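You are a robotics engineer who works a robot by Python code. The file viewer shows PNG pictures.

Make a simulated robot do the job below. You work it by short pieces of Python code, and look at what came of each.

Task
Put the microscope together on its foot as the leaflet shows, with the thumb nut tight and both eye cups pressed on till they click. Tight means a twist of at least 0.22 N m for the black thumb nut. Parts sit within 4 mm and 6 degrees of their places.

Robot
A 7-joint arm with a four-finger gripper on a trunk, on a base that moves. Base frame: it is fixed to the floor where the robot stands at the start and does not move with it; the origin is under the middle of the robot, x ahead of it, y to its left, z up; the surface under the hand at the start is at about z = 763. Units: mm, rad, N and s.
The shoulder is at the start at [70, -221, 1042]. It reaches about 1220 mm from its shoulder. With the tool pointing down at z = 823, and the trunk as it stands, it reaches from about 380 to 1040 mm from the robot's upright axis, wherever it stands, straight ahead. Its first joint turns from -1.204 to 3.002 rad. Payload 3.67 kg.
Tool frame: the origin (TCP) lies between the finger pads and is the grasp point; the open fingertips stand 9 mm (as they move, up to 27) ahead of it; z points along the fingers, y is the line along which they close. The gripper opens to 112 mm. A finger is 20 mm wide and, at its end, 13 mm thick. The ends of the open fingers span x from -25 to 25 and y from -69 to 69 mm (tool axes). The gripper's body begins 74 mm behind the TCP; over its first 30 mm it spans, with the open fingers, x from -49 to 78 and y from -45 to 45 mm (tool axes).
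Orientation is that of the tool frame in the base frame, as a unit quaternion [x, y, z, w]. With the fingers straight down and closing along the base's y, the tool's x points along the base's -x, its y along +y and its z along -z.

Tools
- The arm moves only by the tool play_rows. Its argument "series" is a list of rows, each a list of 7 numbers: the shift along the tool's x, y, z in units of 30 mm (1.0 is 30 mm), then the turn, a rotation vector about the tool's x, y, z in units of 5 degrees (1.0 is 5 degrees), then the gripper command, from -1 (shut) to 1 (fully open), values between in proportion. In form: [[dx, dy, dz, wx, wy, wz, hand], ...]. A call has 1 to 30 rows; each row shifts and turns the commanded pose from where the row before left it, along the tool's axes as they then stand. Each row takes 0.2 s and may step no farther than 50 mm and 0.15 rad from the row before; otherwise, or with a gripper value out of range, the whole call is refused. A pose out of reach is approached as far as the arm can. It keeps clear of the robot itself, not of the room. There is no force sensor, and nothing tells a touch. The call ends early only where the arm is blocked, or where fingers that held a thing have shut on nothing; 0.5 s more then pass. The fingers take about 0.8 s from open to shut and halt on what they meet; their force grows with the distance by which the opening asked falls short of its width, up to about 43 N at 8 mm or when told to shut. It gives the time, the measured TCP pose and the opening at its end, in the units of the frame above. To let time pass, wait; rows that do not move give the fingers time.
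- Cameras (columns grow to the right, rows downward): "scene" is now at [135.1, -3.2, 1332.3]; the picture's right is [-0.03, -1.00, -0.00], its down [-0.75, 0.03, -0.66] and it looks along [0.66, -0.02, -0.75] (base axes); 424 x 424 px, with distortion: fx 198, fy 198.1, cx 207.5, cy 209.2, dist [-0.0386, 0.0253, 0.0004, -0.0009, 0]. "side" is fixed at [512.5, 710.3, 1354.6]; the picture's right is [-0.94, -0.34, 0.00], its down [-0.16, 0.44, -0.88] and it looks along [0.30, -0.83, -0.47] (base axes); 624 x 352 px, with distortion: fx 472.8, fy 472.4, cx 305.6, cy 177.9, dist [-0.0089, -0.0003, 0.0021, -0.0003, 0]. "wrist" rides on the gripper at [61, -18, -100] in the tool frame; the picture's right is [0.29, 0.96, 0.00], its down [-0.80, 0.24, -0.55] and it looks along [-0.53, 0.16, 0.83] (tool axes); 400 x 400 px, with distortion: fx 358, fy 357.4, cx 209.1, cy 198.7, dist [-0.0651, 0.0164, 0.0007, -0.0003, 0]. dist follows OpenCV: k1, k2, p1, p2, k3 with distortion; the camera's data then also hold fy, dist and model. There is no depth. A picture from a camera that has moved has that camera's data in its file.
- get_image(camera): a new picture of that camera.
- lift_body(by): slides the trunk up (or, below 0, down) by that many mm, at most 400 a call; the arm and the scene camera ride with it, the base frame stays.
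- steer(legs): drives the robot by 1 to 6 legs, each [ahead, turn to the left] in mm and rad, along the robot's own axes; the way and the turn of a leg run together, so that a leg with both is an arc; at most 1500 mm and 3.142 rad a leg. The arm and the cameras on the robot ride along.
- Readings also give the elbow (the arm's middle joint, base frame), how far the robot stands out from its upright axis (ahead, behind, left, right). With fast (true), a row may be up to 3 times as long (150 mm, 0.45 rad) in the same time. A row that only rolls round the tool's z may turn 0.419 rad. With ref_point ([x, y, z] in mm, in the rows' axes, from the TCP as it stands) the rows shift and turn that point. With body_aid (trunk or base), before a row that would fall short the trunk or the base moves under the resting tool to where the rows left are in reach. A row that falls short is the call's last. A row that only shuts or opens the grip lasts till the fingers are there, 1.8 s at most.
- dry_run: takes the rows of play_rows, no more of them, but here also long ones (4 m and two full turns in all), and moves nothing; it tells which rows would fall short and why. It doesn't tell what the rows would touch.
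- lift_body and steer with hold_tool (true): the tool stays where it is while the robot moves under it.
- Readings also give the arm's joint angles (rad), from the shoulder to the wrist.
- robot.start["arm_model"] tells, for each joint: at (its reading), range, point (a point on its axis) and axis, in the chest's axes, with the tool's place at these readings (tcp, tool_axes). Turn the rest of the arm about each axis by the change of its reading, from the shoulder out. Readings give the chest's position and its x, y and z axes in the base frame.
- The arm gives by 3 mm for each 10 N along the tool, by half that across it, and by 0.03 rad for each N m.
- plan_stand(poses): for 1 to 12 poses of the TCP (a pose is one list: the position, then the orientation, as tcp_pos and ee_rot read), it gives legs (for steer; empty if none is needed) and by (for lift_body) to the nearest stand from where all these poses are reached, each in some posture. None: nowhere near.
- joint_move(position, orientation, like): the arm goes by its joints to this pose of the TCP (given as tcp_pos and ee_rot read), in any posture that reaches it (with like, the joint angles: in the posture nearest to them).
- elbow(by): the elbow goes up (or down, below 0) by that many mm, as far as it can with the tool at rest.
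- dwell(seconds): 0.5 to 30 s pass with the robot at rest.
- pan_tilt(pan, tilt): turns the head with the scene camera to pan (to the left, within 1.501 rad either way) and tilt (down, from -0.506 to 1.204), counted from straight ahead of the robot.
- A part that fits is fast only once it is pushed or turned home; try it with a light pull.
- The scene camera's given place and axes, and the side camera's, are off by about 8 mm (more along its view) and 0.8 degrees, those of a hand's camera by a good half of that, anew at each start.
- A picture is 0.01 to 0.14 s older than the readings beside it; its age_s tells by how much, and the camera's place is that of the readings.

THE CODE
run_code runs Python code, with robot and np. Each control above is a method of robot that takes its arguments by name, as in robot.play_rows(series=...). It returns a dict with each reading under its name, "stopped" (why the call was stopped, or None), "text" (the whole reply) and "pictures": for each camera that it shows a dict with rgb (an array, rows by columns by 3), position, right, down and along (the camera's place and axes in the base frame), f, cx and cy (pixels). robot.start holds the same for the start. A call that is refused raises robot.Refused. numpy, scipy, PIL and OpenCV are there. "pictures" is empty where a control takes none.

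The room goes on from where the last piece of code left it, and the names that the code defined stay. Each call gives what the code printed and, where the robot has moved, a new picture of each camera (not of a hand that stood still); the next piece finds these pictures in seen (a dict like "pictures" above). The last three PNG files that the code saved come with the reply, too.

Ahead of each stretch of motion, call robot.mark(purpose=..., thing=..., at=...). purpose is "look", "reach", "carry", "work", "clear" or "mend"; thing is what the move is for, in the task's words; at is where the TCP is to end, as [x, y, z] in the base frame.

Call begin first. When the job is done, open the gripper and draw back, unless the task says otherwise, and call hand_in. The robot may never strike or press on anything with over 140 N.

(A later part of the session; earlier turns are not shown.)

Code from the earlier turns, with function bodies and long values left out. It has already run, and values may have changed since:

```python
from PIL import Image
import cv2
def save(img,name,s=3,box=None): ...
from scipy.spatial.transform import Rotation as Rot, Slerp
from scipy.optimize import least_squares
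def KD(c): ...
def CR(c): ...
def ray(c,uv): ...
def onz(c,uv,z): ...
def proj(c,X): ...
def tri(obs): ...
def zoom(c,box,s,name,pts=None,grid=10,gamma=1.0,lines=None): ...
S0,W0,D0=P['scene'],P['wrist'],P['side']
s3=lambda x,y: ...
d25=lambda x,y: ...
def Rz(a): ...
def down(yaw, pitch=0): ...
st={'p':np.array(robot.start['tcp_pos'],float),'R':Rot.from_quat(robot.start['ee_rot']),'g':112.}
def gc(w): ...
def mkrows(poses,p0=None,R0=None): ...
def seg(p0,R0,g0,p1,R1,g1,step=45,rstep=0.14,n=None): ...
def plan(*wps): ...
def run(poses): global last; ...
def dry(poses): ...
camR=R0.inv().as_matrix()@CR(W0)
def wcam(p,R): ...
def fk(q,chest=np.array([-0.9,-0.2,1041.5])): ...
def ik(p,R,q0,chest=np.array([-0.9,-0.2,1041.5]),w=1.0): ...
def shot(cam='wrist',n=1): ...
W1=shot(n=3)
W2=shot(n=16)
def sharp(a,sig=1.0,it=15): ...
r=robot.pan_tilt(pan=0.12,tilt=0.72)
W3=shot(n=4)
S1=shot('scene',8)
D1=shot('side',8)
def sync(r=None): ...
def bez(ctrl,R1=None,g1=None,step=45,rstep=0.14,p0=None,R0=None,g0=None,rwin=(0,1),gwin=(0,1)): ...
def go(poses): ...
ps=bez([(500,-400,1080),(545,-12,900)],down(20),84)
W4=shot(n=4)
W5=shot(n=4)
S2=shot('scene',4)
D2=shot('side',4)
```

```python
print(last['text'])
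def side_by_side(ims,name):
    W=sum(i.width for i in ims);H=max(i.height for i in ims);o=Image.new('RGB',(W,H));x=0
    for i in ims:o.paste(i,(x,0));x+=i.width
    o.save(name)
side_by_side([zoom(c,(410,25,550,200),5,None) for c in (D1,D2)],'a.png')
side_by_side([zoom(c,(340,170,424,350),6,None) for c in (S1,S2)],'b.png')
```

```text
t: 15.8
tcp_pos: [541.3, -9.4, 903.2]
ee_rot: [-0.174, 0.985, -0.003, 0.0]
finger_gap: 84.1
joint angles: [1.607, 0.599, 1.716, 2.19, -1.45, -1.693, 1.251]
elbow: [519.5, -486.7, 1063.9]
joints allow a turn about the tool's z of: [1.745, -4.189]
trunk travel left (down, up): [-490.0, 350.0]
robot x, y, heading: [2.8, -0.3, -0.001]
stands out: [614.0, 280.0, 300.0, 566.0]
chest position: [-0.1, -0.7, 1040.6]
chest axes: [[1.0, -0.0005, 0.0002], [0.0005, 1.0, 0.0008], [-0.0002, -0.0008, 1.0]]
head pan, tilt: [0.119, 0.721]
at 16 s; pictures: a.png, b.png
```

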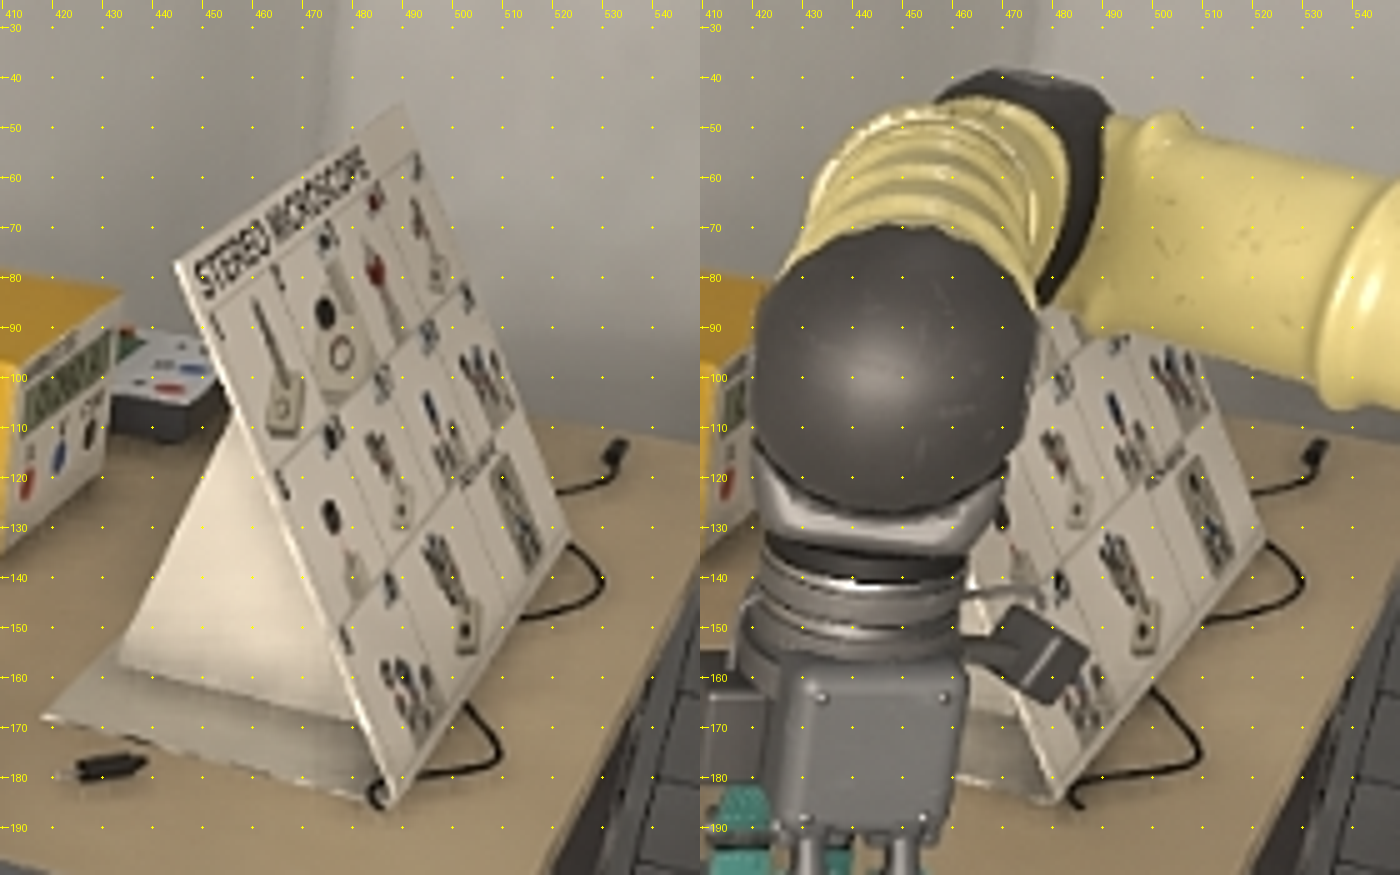

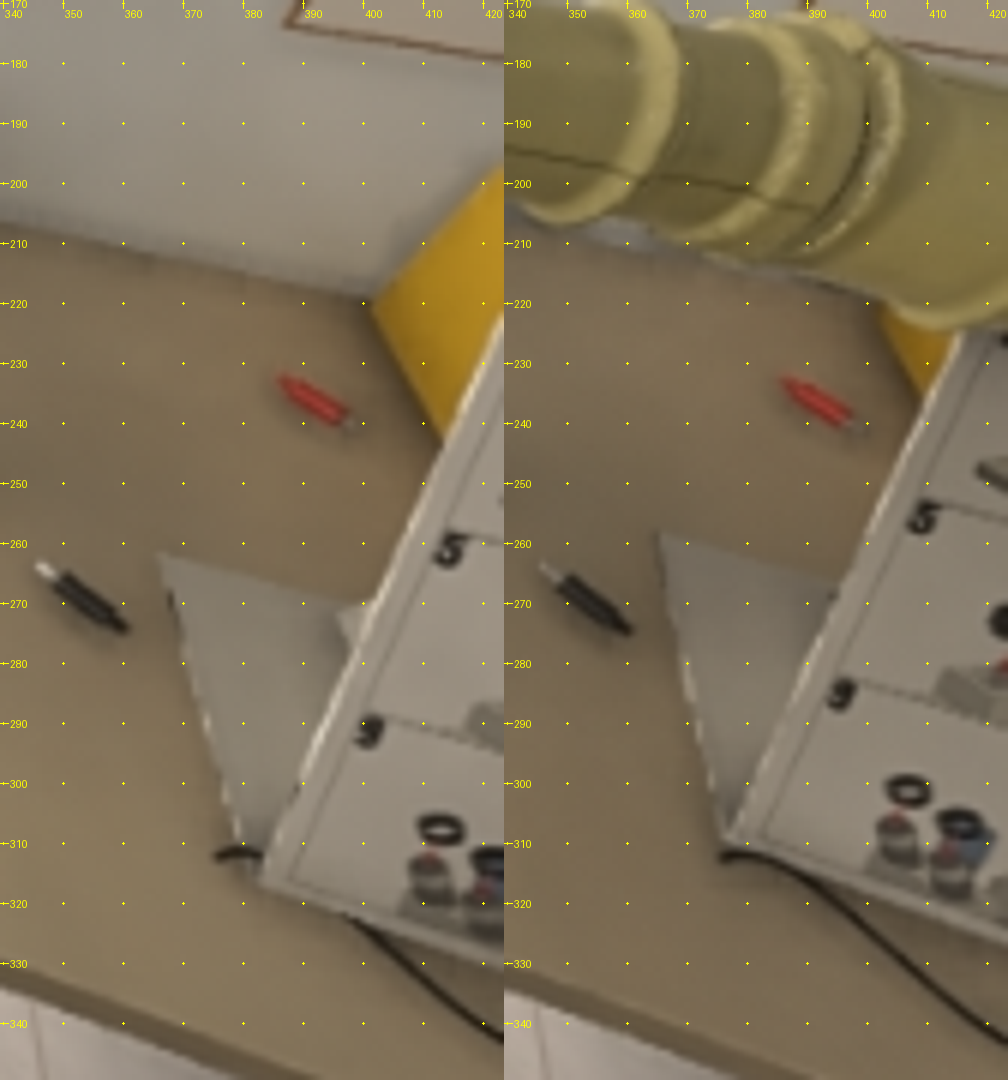

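```python
robot.mark(purpose="mend", thing="elbow clear of the leaflet", at=list(last['tcp_pos']))
r=robot.elbow(by=330); last=r; print(r['text'])
W6=shot(n=4); S3=shot('scene',4); D3=shot('side',4)
print(W6['position'],W5['position'])
side_by_side([zoom(c,(340,170,424,350),5,None) for c in (S1,S2,S3)],'b.png')
```

```text
t: 18.5
tcp_pos: [541.2, -8.8, 903.2]
ee_rot: [-0.176, 0.984, -0.002, 0.001]
finger_gap: 84.1
joint angles: [2.409, 0.382, 0.853, 2.192, -1.018, -0.942, 0.981]
elbow: [418.6, -390.5, 1392.0]
trunk travel left (down, up): [-490.0, 350.0]
robot x, y, heading: [2.8, -0.3, -0.001]
stands out: [596.0, 280.0, 300.0, 479.0]
chest position: [0.8, 0.5, 1041.8]
chest axes: [[1.0, 0.0, 0.0003], [0.0, 1.0, -0.0004], [-0.0003, 0.0004, 1.0]]
head pan, tilt: [0.119, 0.721]
[ 490.1  -47.5 1000.8] [ 489.4  -47.1 1001. ]
at 19 s; pictures: scene, wrist, side, b.png
```

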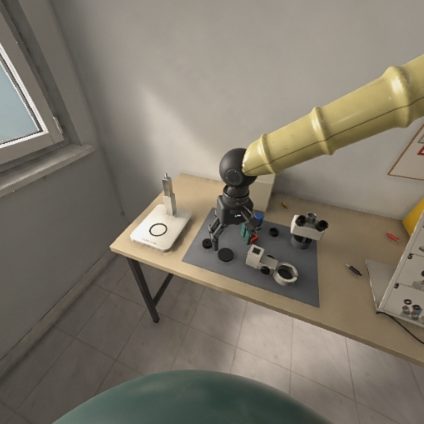

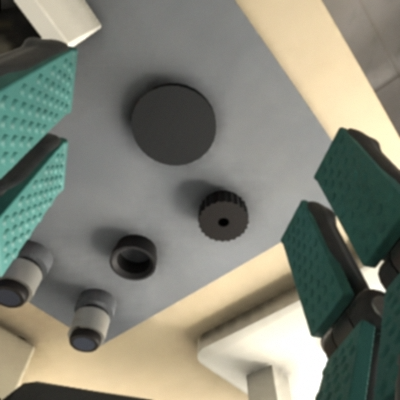

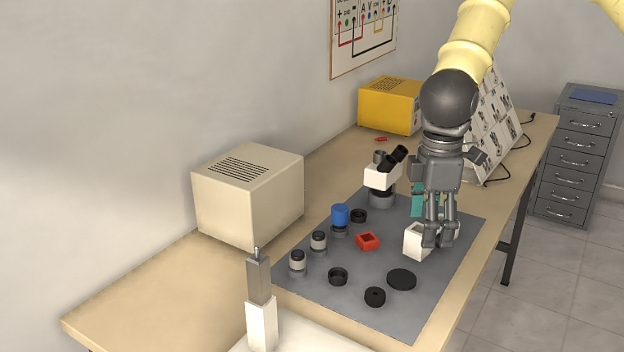

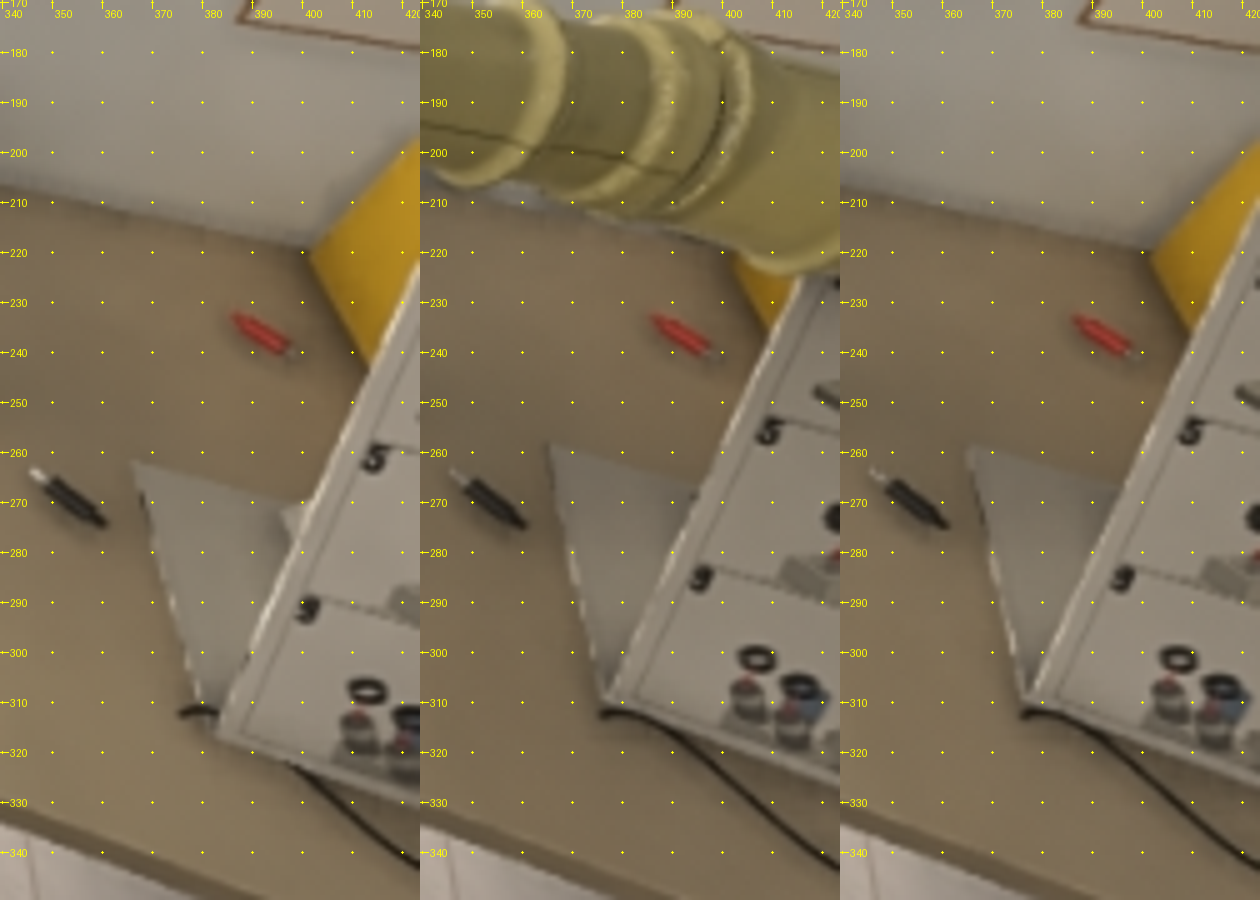

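```python
g8=lambda c:cv2.cvtColor(np.asarray(c['rgb']).astype('uint8'),cv2.COLOR_RGB2GRAY)
pp=np.array([[224,223],[135,260],[88,342],[175,125],[101,29],[202,357],[14,298],[273,368]],np.float32);zz=[783,775,806,769,765,783,806,783]
q,s_,e_=cv2.calcOpticalFlowPyrLK(g8(W5),g8(W6),pp,None,winSize=(25,25))
for a,b,z in zip(pp,q,zz): print(a,b-a,proj(W6,onz(W5,a,z))[0]-a)
print(onz(S1,(383,317),763),onz(S3,(376,310),763))
# fingertip corners in the wrist picture under the nominal mount
def toolcam(T=None,Rm=None):
    c=dict(W0); c['position']=np.array([61,-18,-100.]) if T is None else T
    M=camR if Rm is None else Rm
    c['right'],c['down'],c['along']=M.T; return c
side_by_side([zoom(W5,(30,30,110,210),6,None),zoom(W5,(270,110,360,290),6,None)],'a.png')
side_by_side([zoom(W4,(10,30,90,210),6,None),zoom(W4,(280,110,370,290),6,None)],'b.png')
side_by_side([zoom(W1,(0,30,80,210),6,None),zoom(W1,(310,120,400,300),6,None)],'c.png')
for gap,z in [(84,20),(92,18),(112,9)]:
    print(gap,proj(toolcam(),[[x,s*gap/2,z] for s in (-1,1) for x in (25,5,-5,-25)]).round(1).tolist())
```

```text
[224. 223.] [-1.506 -1.124] [-0.867 -0.463]
[135. 260.] [-1.885 -1.451] [-1.284 -0.727]
[ 88. 342.] [-2.247 -1.621] [-1.795 -0.709]
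[175. 125.] [-0.638 -1.771] [-0.413 -0.866]
[101.  29.] [-1.108 -2.239] [-0.128 -1.62 ]
[202. 357.] [-2.297 -1.368] [-1.705 -0.421]
[ 14. 298.] [-2.123 -1.829] [-1.903 -1.027]
[273. 368.] [-2.487 -1.125] [-1.782 -0.265]
[ 405.721 -446.965  763.   ] [ 423.853 -437.715  763.   ]
84 [[107.3, 65.2], [99.2, 120.6], [95.8, 145.2], [89.8, 189.1], [339.3, 134.1], [315.2, 179.4], [304.4, 199.7], [284.7, 236.2]]
92 [[93.5, 63.1], [86.4, 119.7], [83.4, 144.8], [78.2, 189.3], [350.8, 139.3], [325.7, 184.6], [314.4, 204.8], [294.0, 241.2]]
112 [[51.7, 60.9], [47.8, 121.9], [46.2, 148.6], [43.8, 195.8], [384.7, 158.1], [356.1, 203.8], [343.2, 224.1], [320.0, 260.4]]
at 19 s; pictures: a.png, b.png, c.png
```

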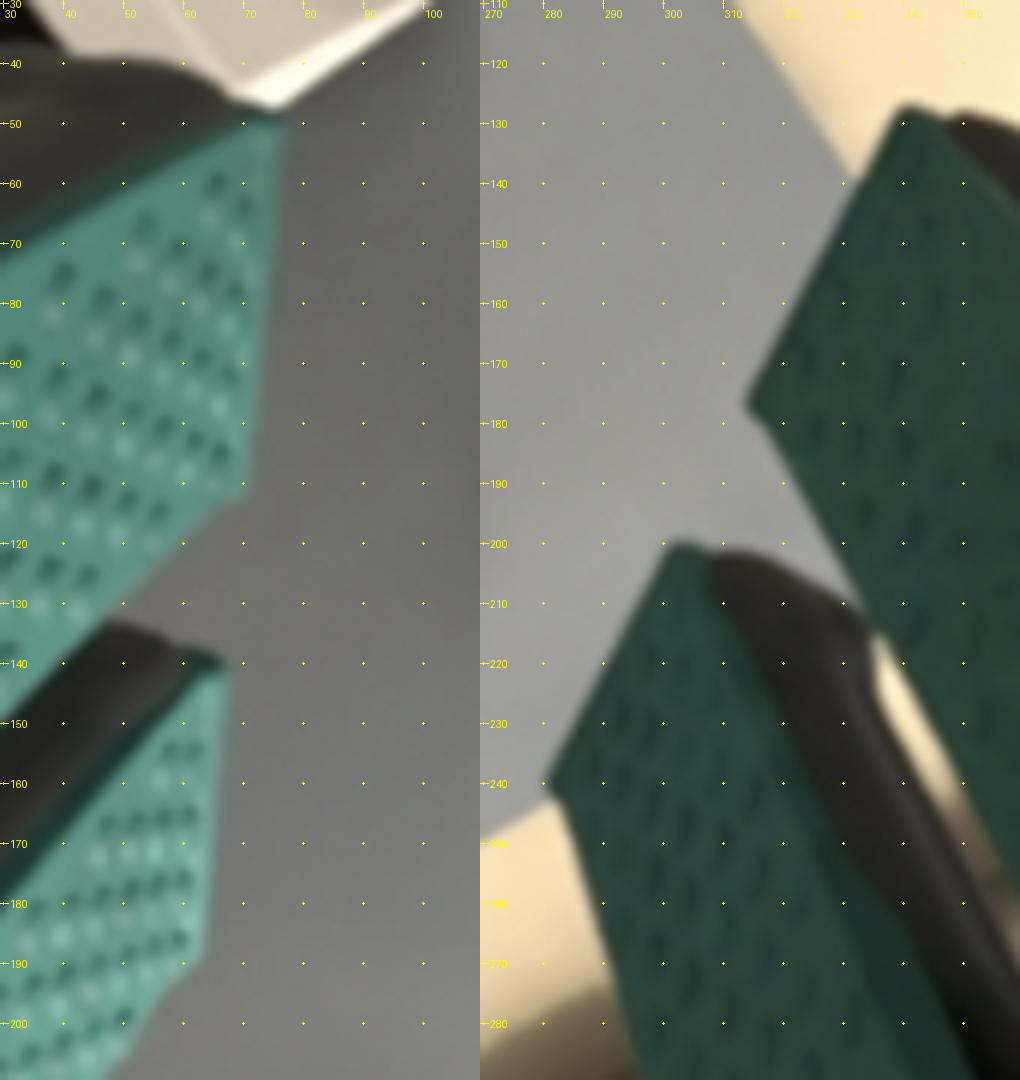

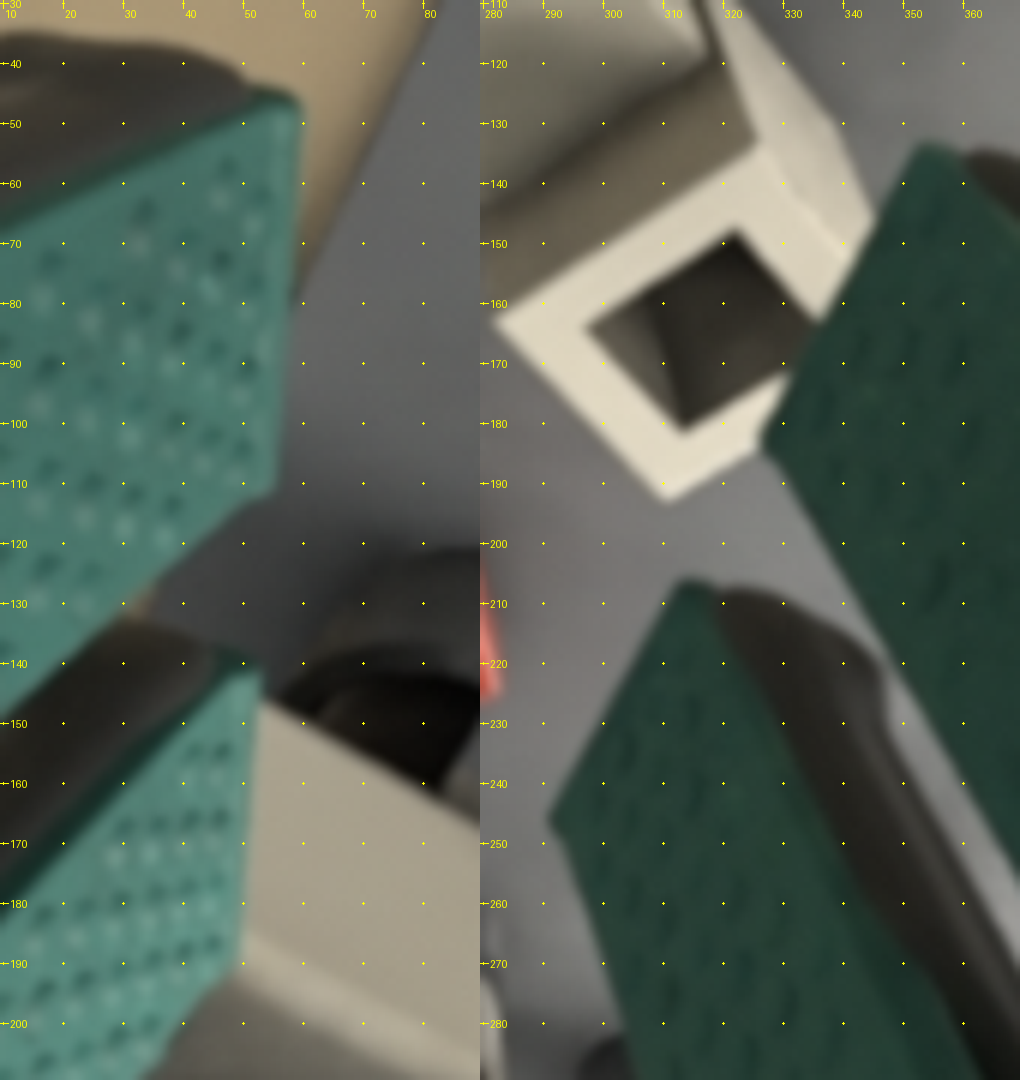

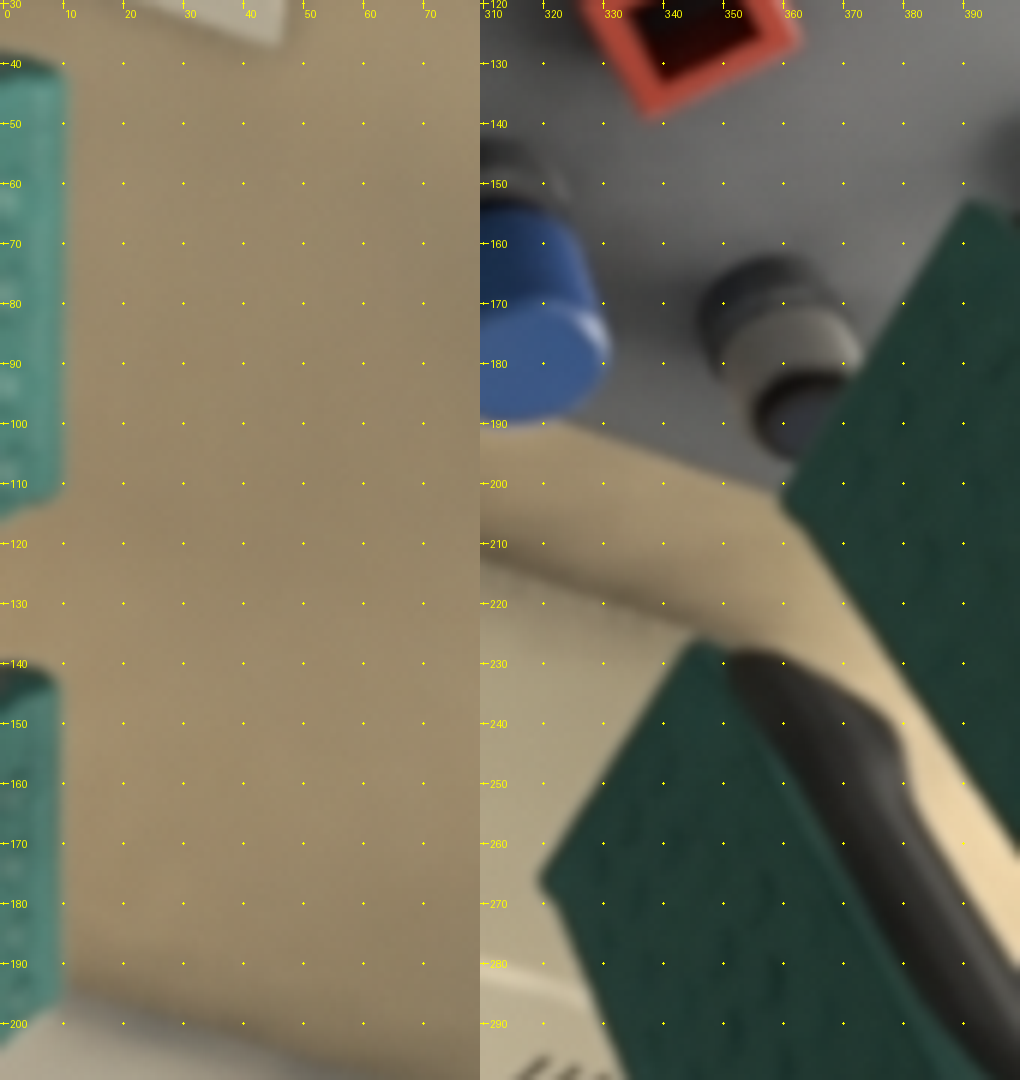

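```python
tips={84.1:[(77.5,49.5),(70.7,112.3),(67.7,141),(63,189.2),(339.5,127),(313.3,176.5),(301,200),(280.2,240.5)],
92.1:[(59.8,46),(55,111),(53.3,141),(49.5,190.3),(352,133.3),(325.3,182.5),(312.7,206),(290.3,246)],
112:[(11,42),(10,112),(9.7,143.5),(9.7,196.5),(390,152.5),(359,202.5),(344.5,225.5),(318.7,266)]}
W0.update(tcp=np.array(robot.start['tcp_pos']),R=Rot.from_quat(robot.start['ee_rot']),gap=112.,cam='wrist')
WS=[W0,W1,W2,W3,W4,W5,W6]
Tn=np.mean([W['R'].inv().apply(W['position']-W['tcp']) for W in WS],0)
Rn=Rot.from_matrix([W['R'].inv().as_matrix()@CR(W) for W in WS]).mean()
print(Tn,np.std([W['R'].inv().apply(W['position']-W['tcp']) for W in WS],0))
def f(x,pri=1):
    c=toolcam(Tn+x[:3],(Rot.from_rotvec(np.radians(x[3:6]))*Rn).as_matrix()); res=[]
    for (g,uv),z in zip(tips.items(),[x[6],x[7],9]):
        res+=list((proj(c,[[xx,s*(g/2+x[8]),z] for s in (-1,1) for xx in (x[9],x[10],-x[10],-x[9])])-np.array(uv)).ravel()/0.4)
    return np.r_[res,x[:3]/5,x[3:6]/0.5*pri,x[8]/1,(x[9]-25)/0.5,(x[10]-5)/0.5]
for pri in (1,0.01):
    s=least_squares(f,[0,0,0,0,0,0,20,18,0,25,5],args=(pri,)); print(s.x,np.std(s.fun[:48])*.4, np.sqrt(np.diag(np.linalg.inv(s.jac.T@s.jac))))
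zoom(W0,(20,0,350,180),4.5,'a.png',gamma=0.7)
zoom(W1,(140,0,400,280),5,'b.png',gamma=0.7)
zoom(W4,(130,50,350,340),5,'c.png',gamma=0.7)
```

```text
[ 61.358 -18.203 -98.95 ] [0.817 0.508 1.02 ]
[-7.972  5.592 10.391 -0.695  0.705 -0.065 19.503 17.267 -0.308 24.652  5.117] 0.3027914441156059 [0.362 0.382 0.56  0.147 0.171 0.07  0.188 0.156 0.265 0.136 0.049]
[-8.103  5.411 10.258 -0.761  0.796 -0.093 19.542 17.295 -0.261 24.656  5.117] 0.3011171401494668 [0.372 0.404 0.571 0.155 0.182 0.073 0.19  0.158 0.267 0.136 0.049]
at 19 s; pictures: a.png, b.png, c.png
```

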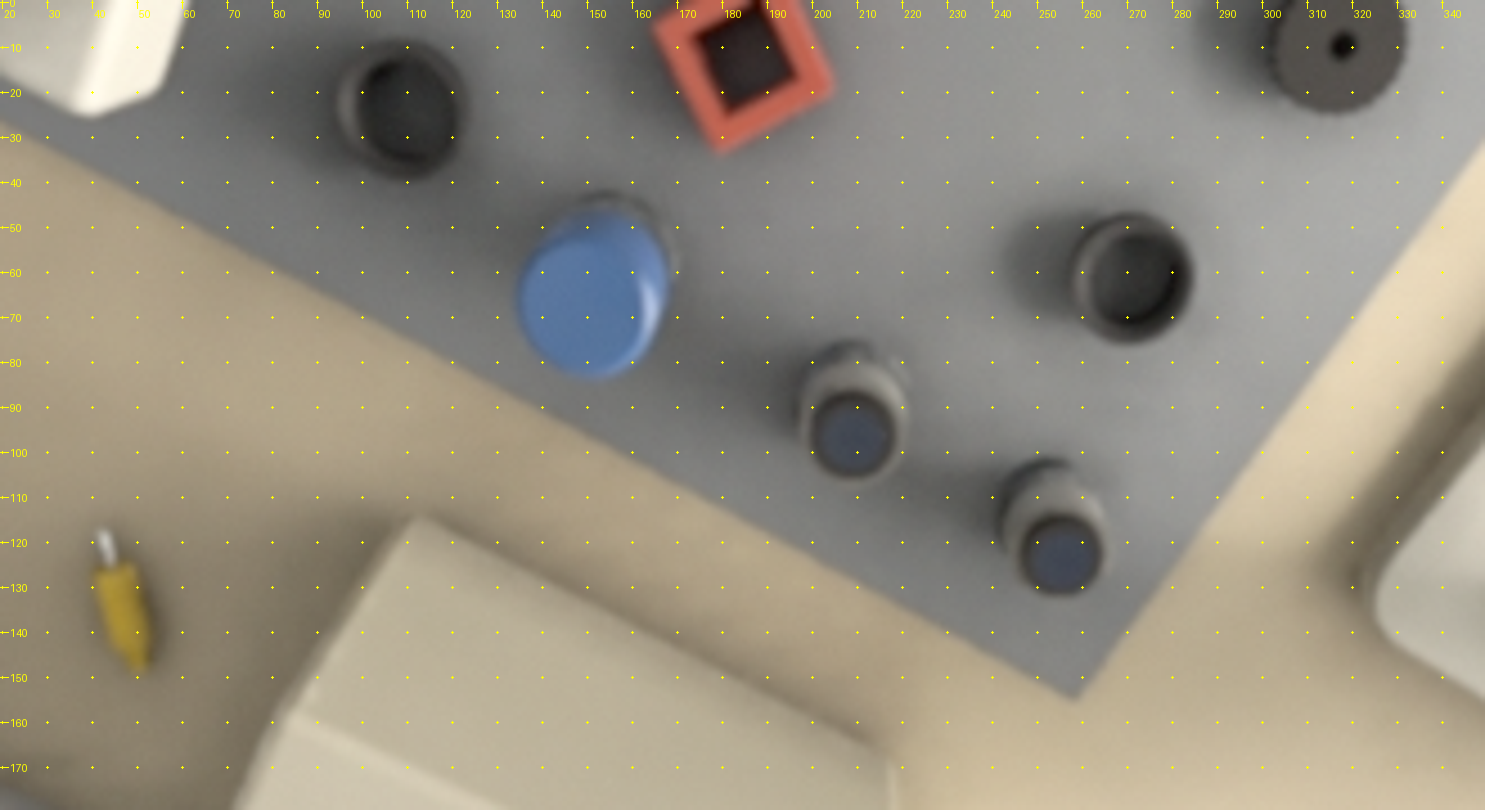

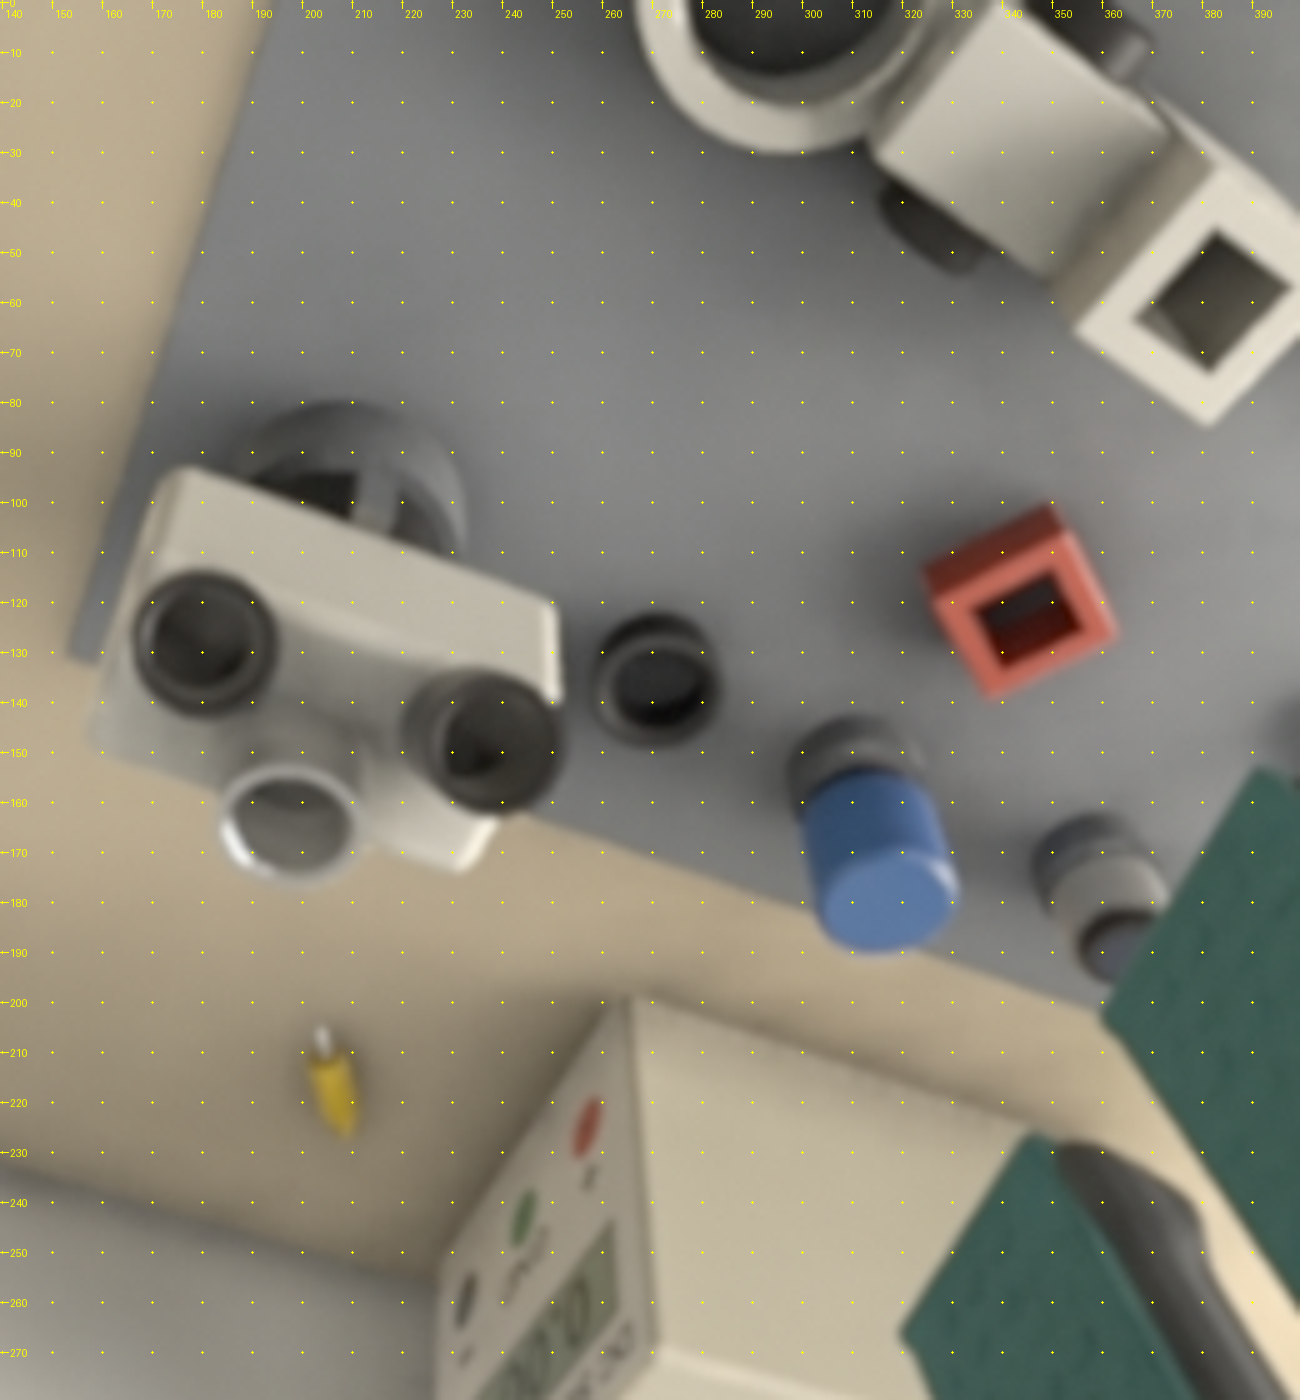

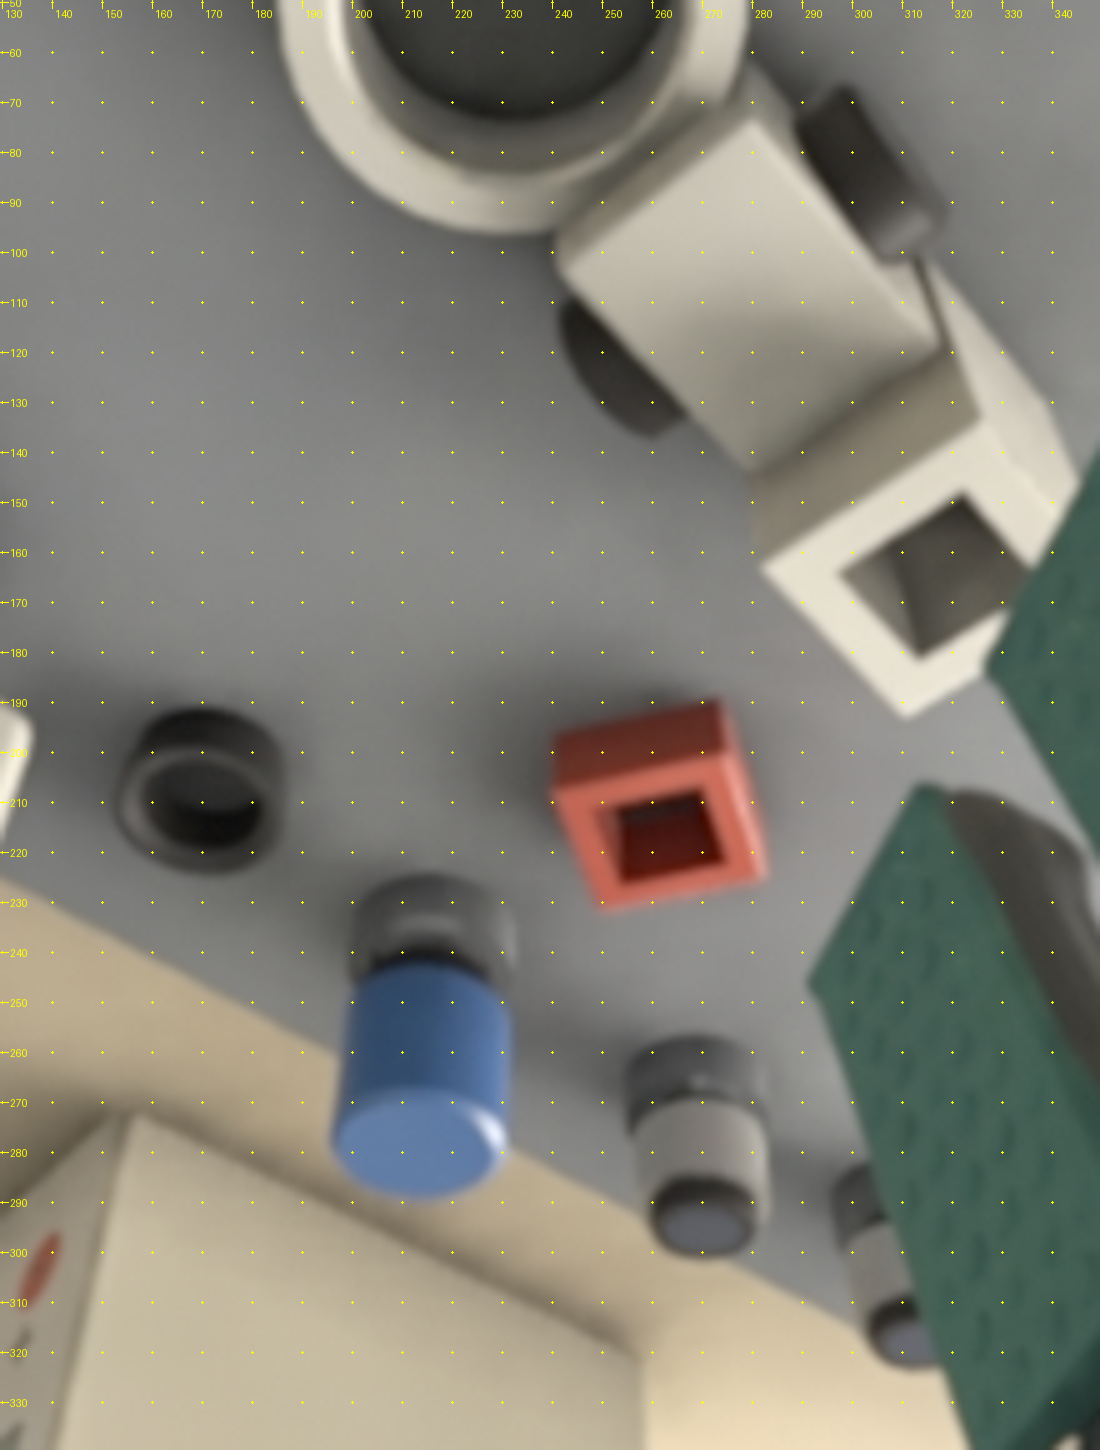

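```python
zoom(D1,(230,195,430,352),7.5,'a.png',gamma=0.8)
zoom(D1,(320,135,495,270),8.5,'b.png',gamma=0.8)
zoom(W5,(0,70,300,400),4.3,'c.png',gamma=0.6)
```

```text
at 19 s; pictures: a.png, b.png, c.png
```

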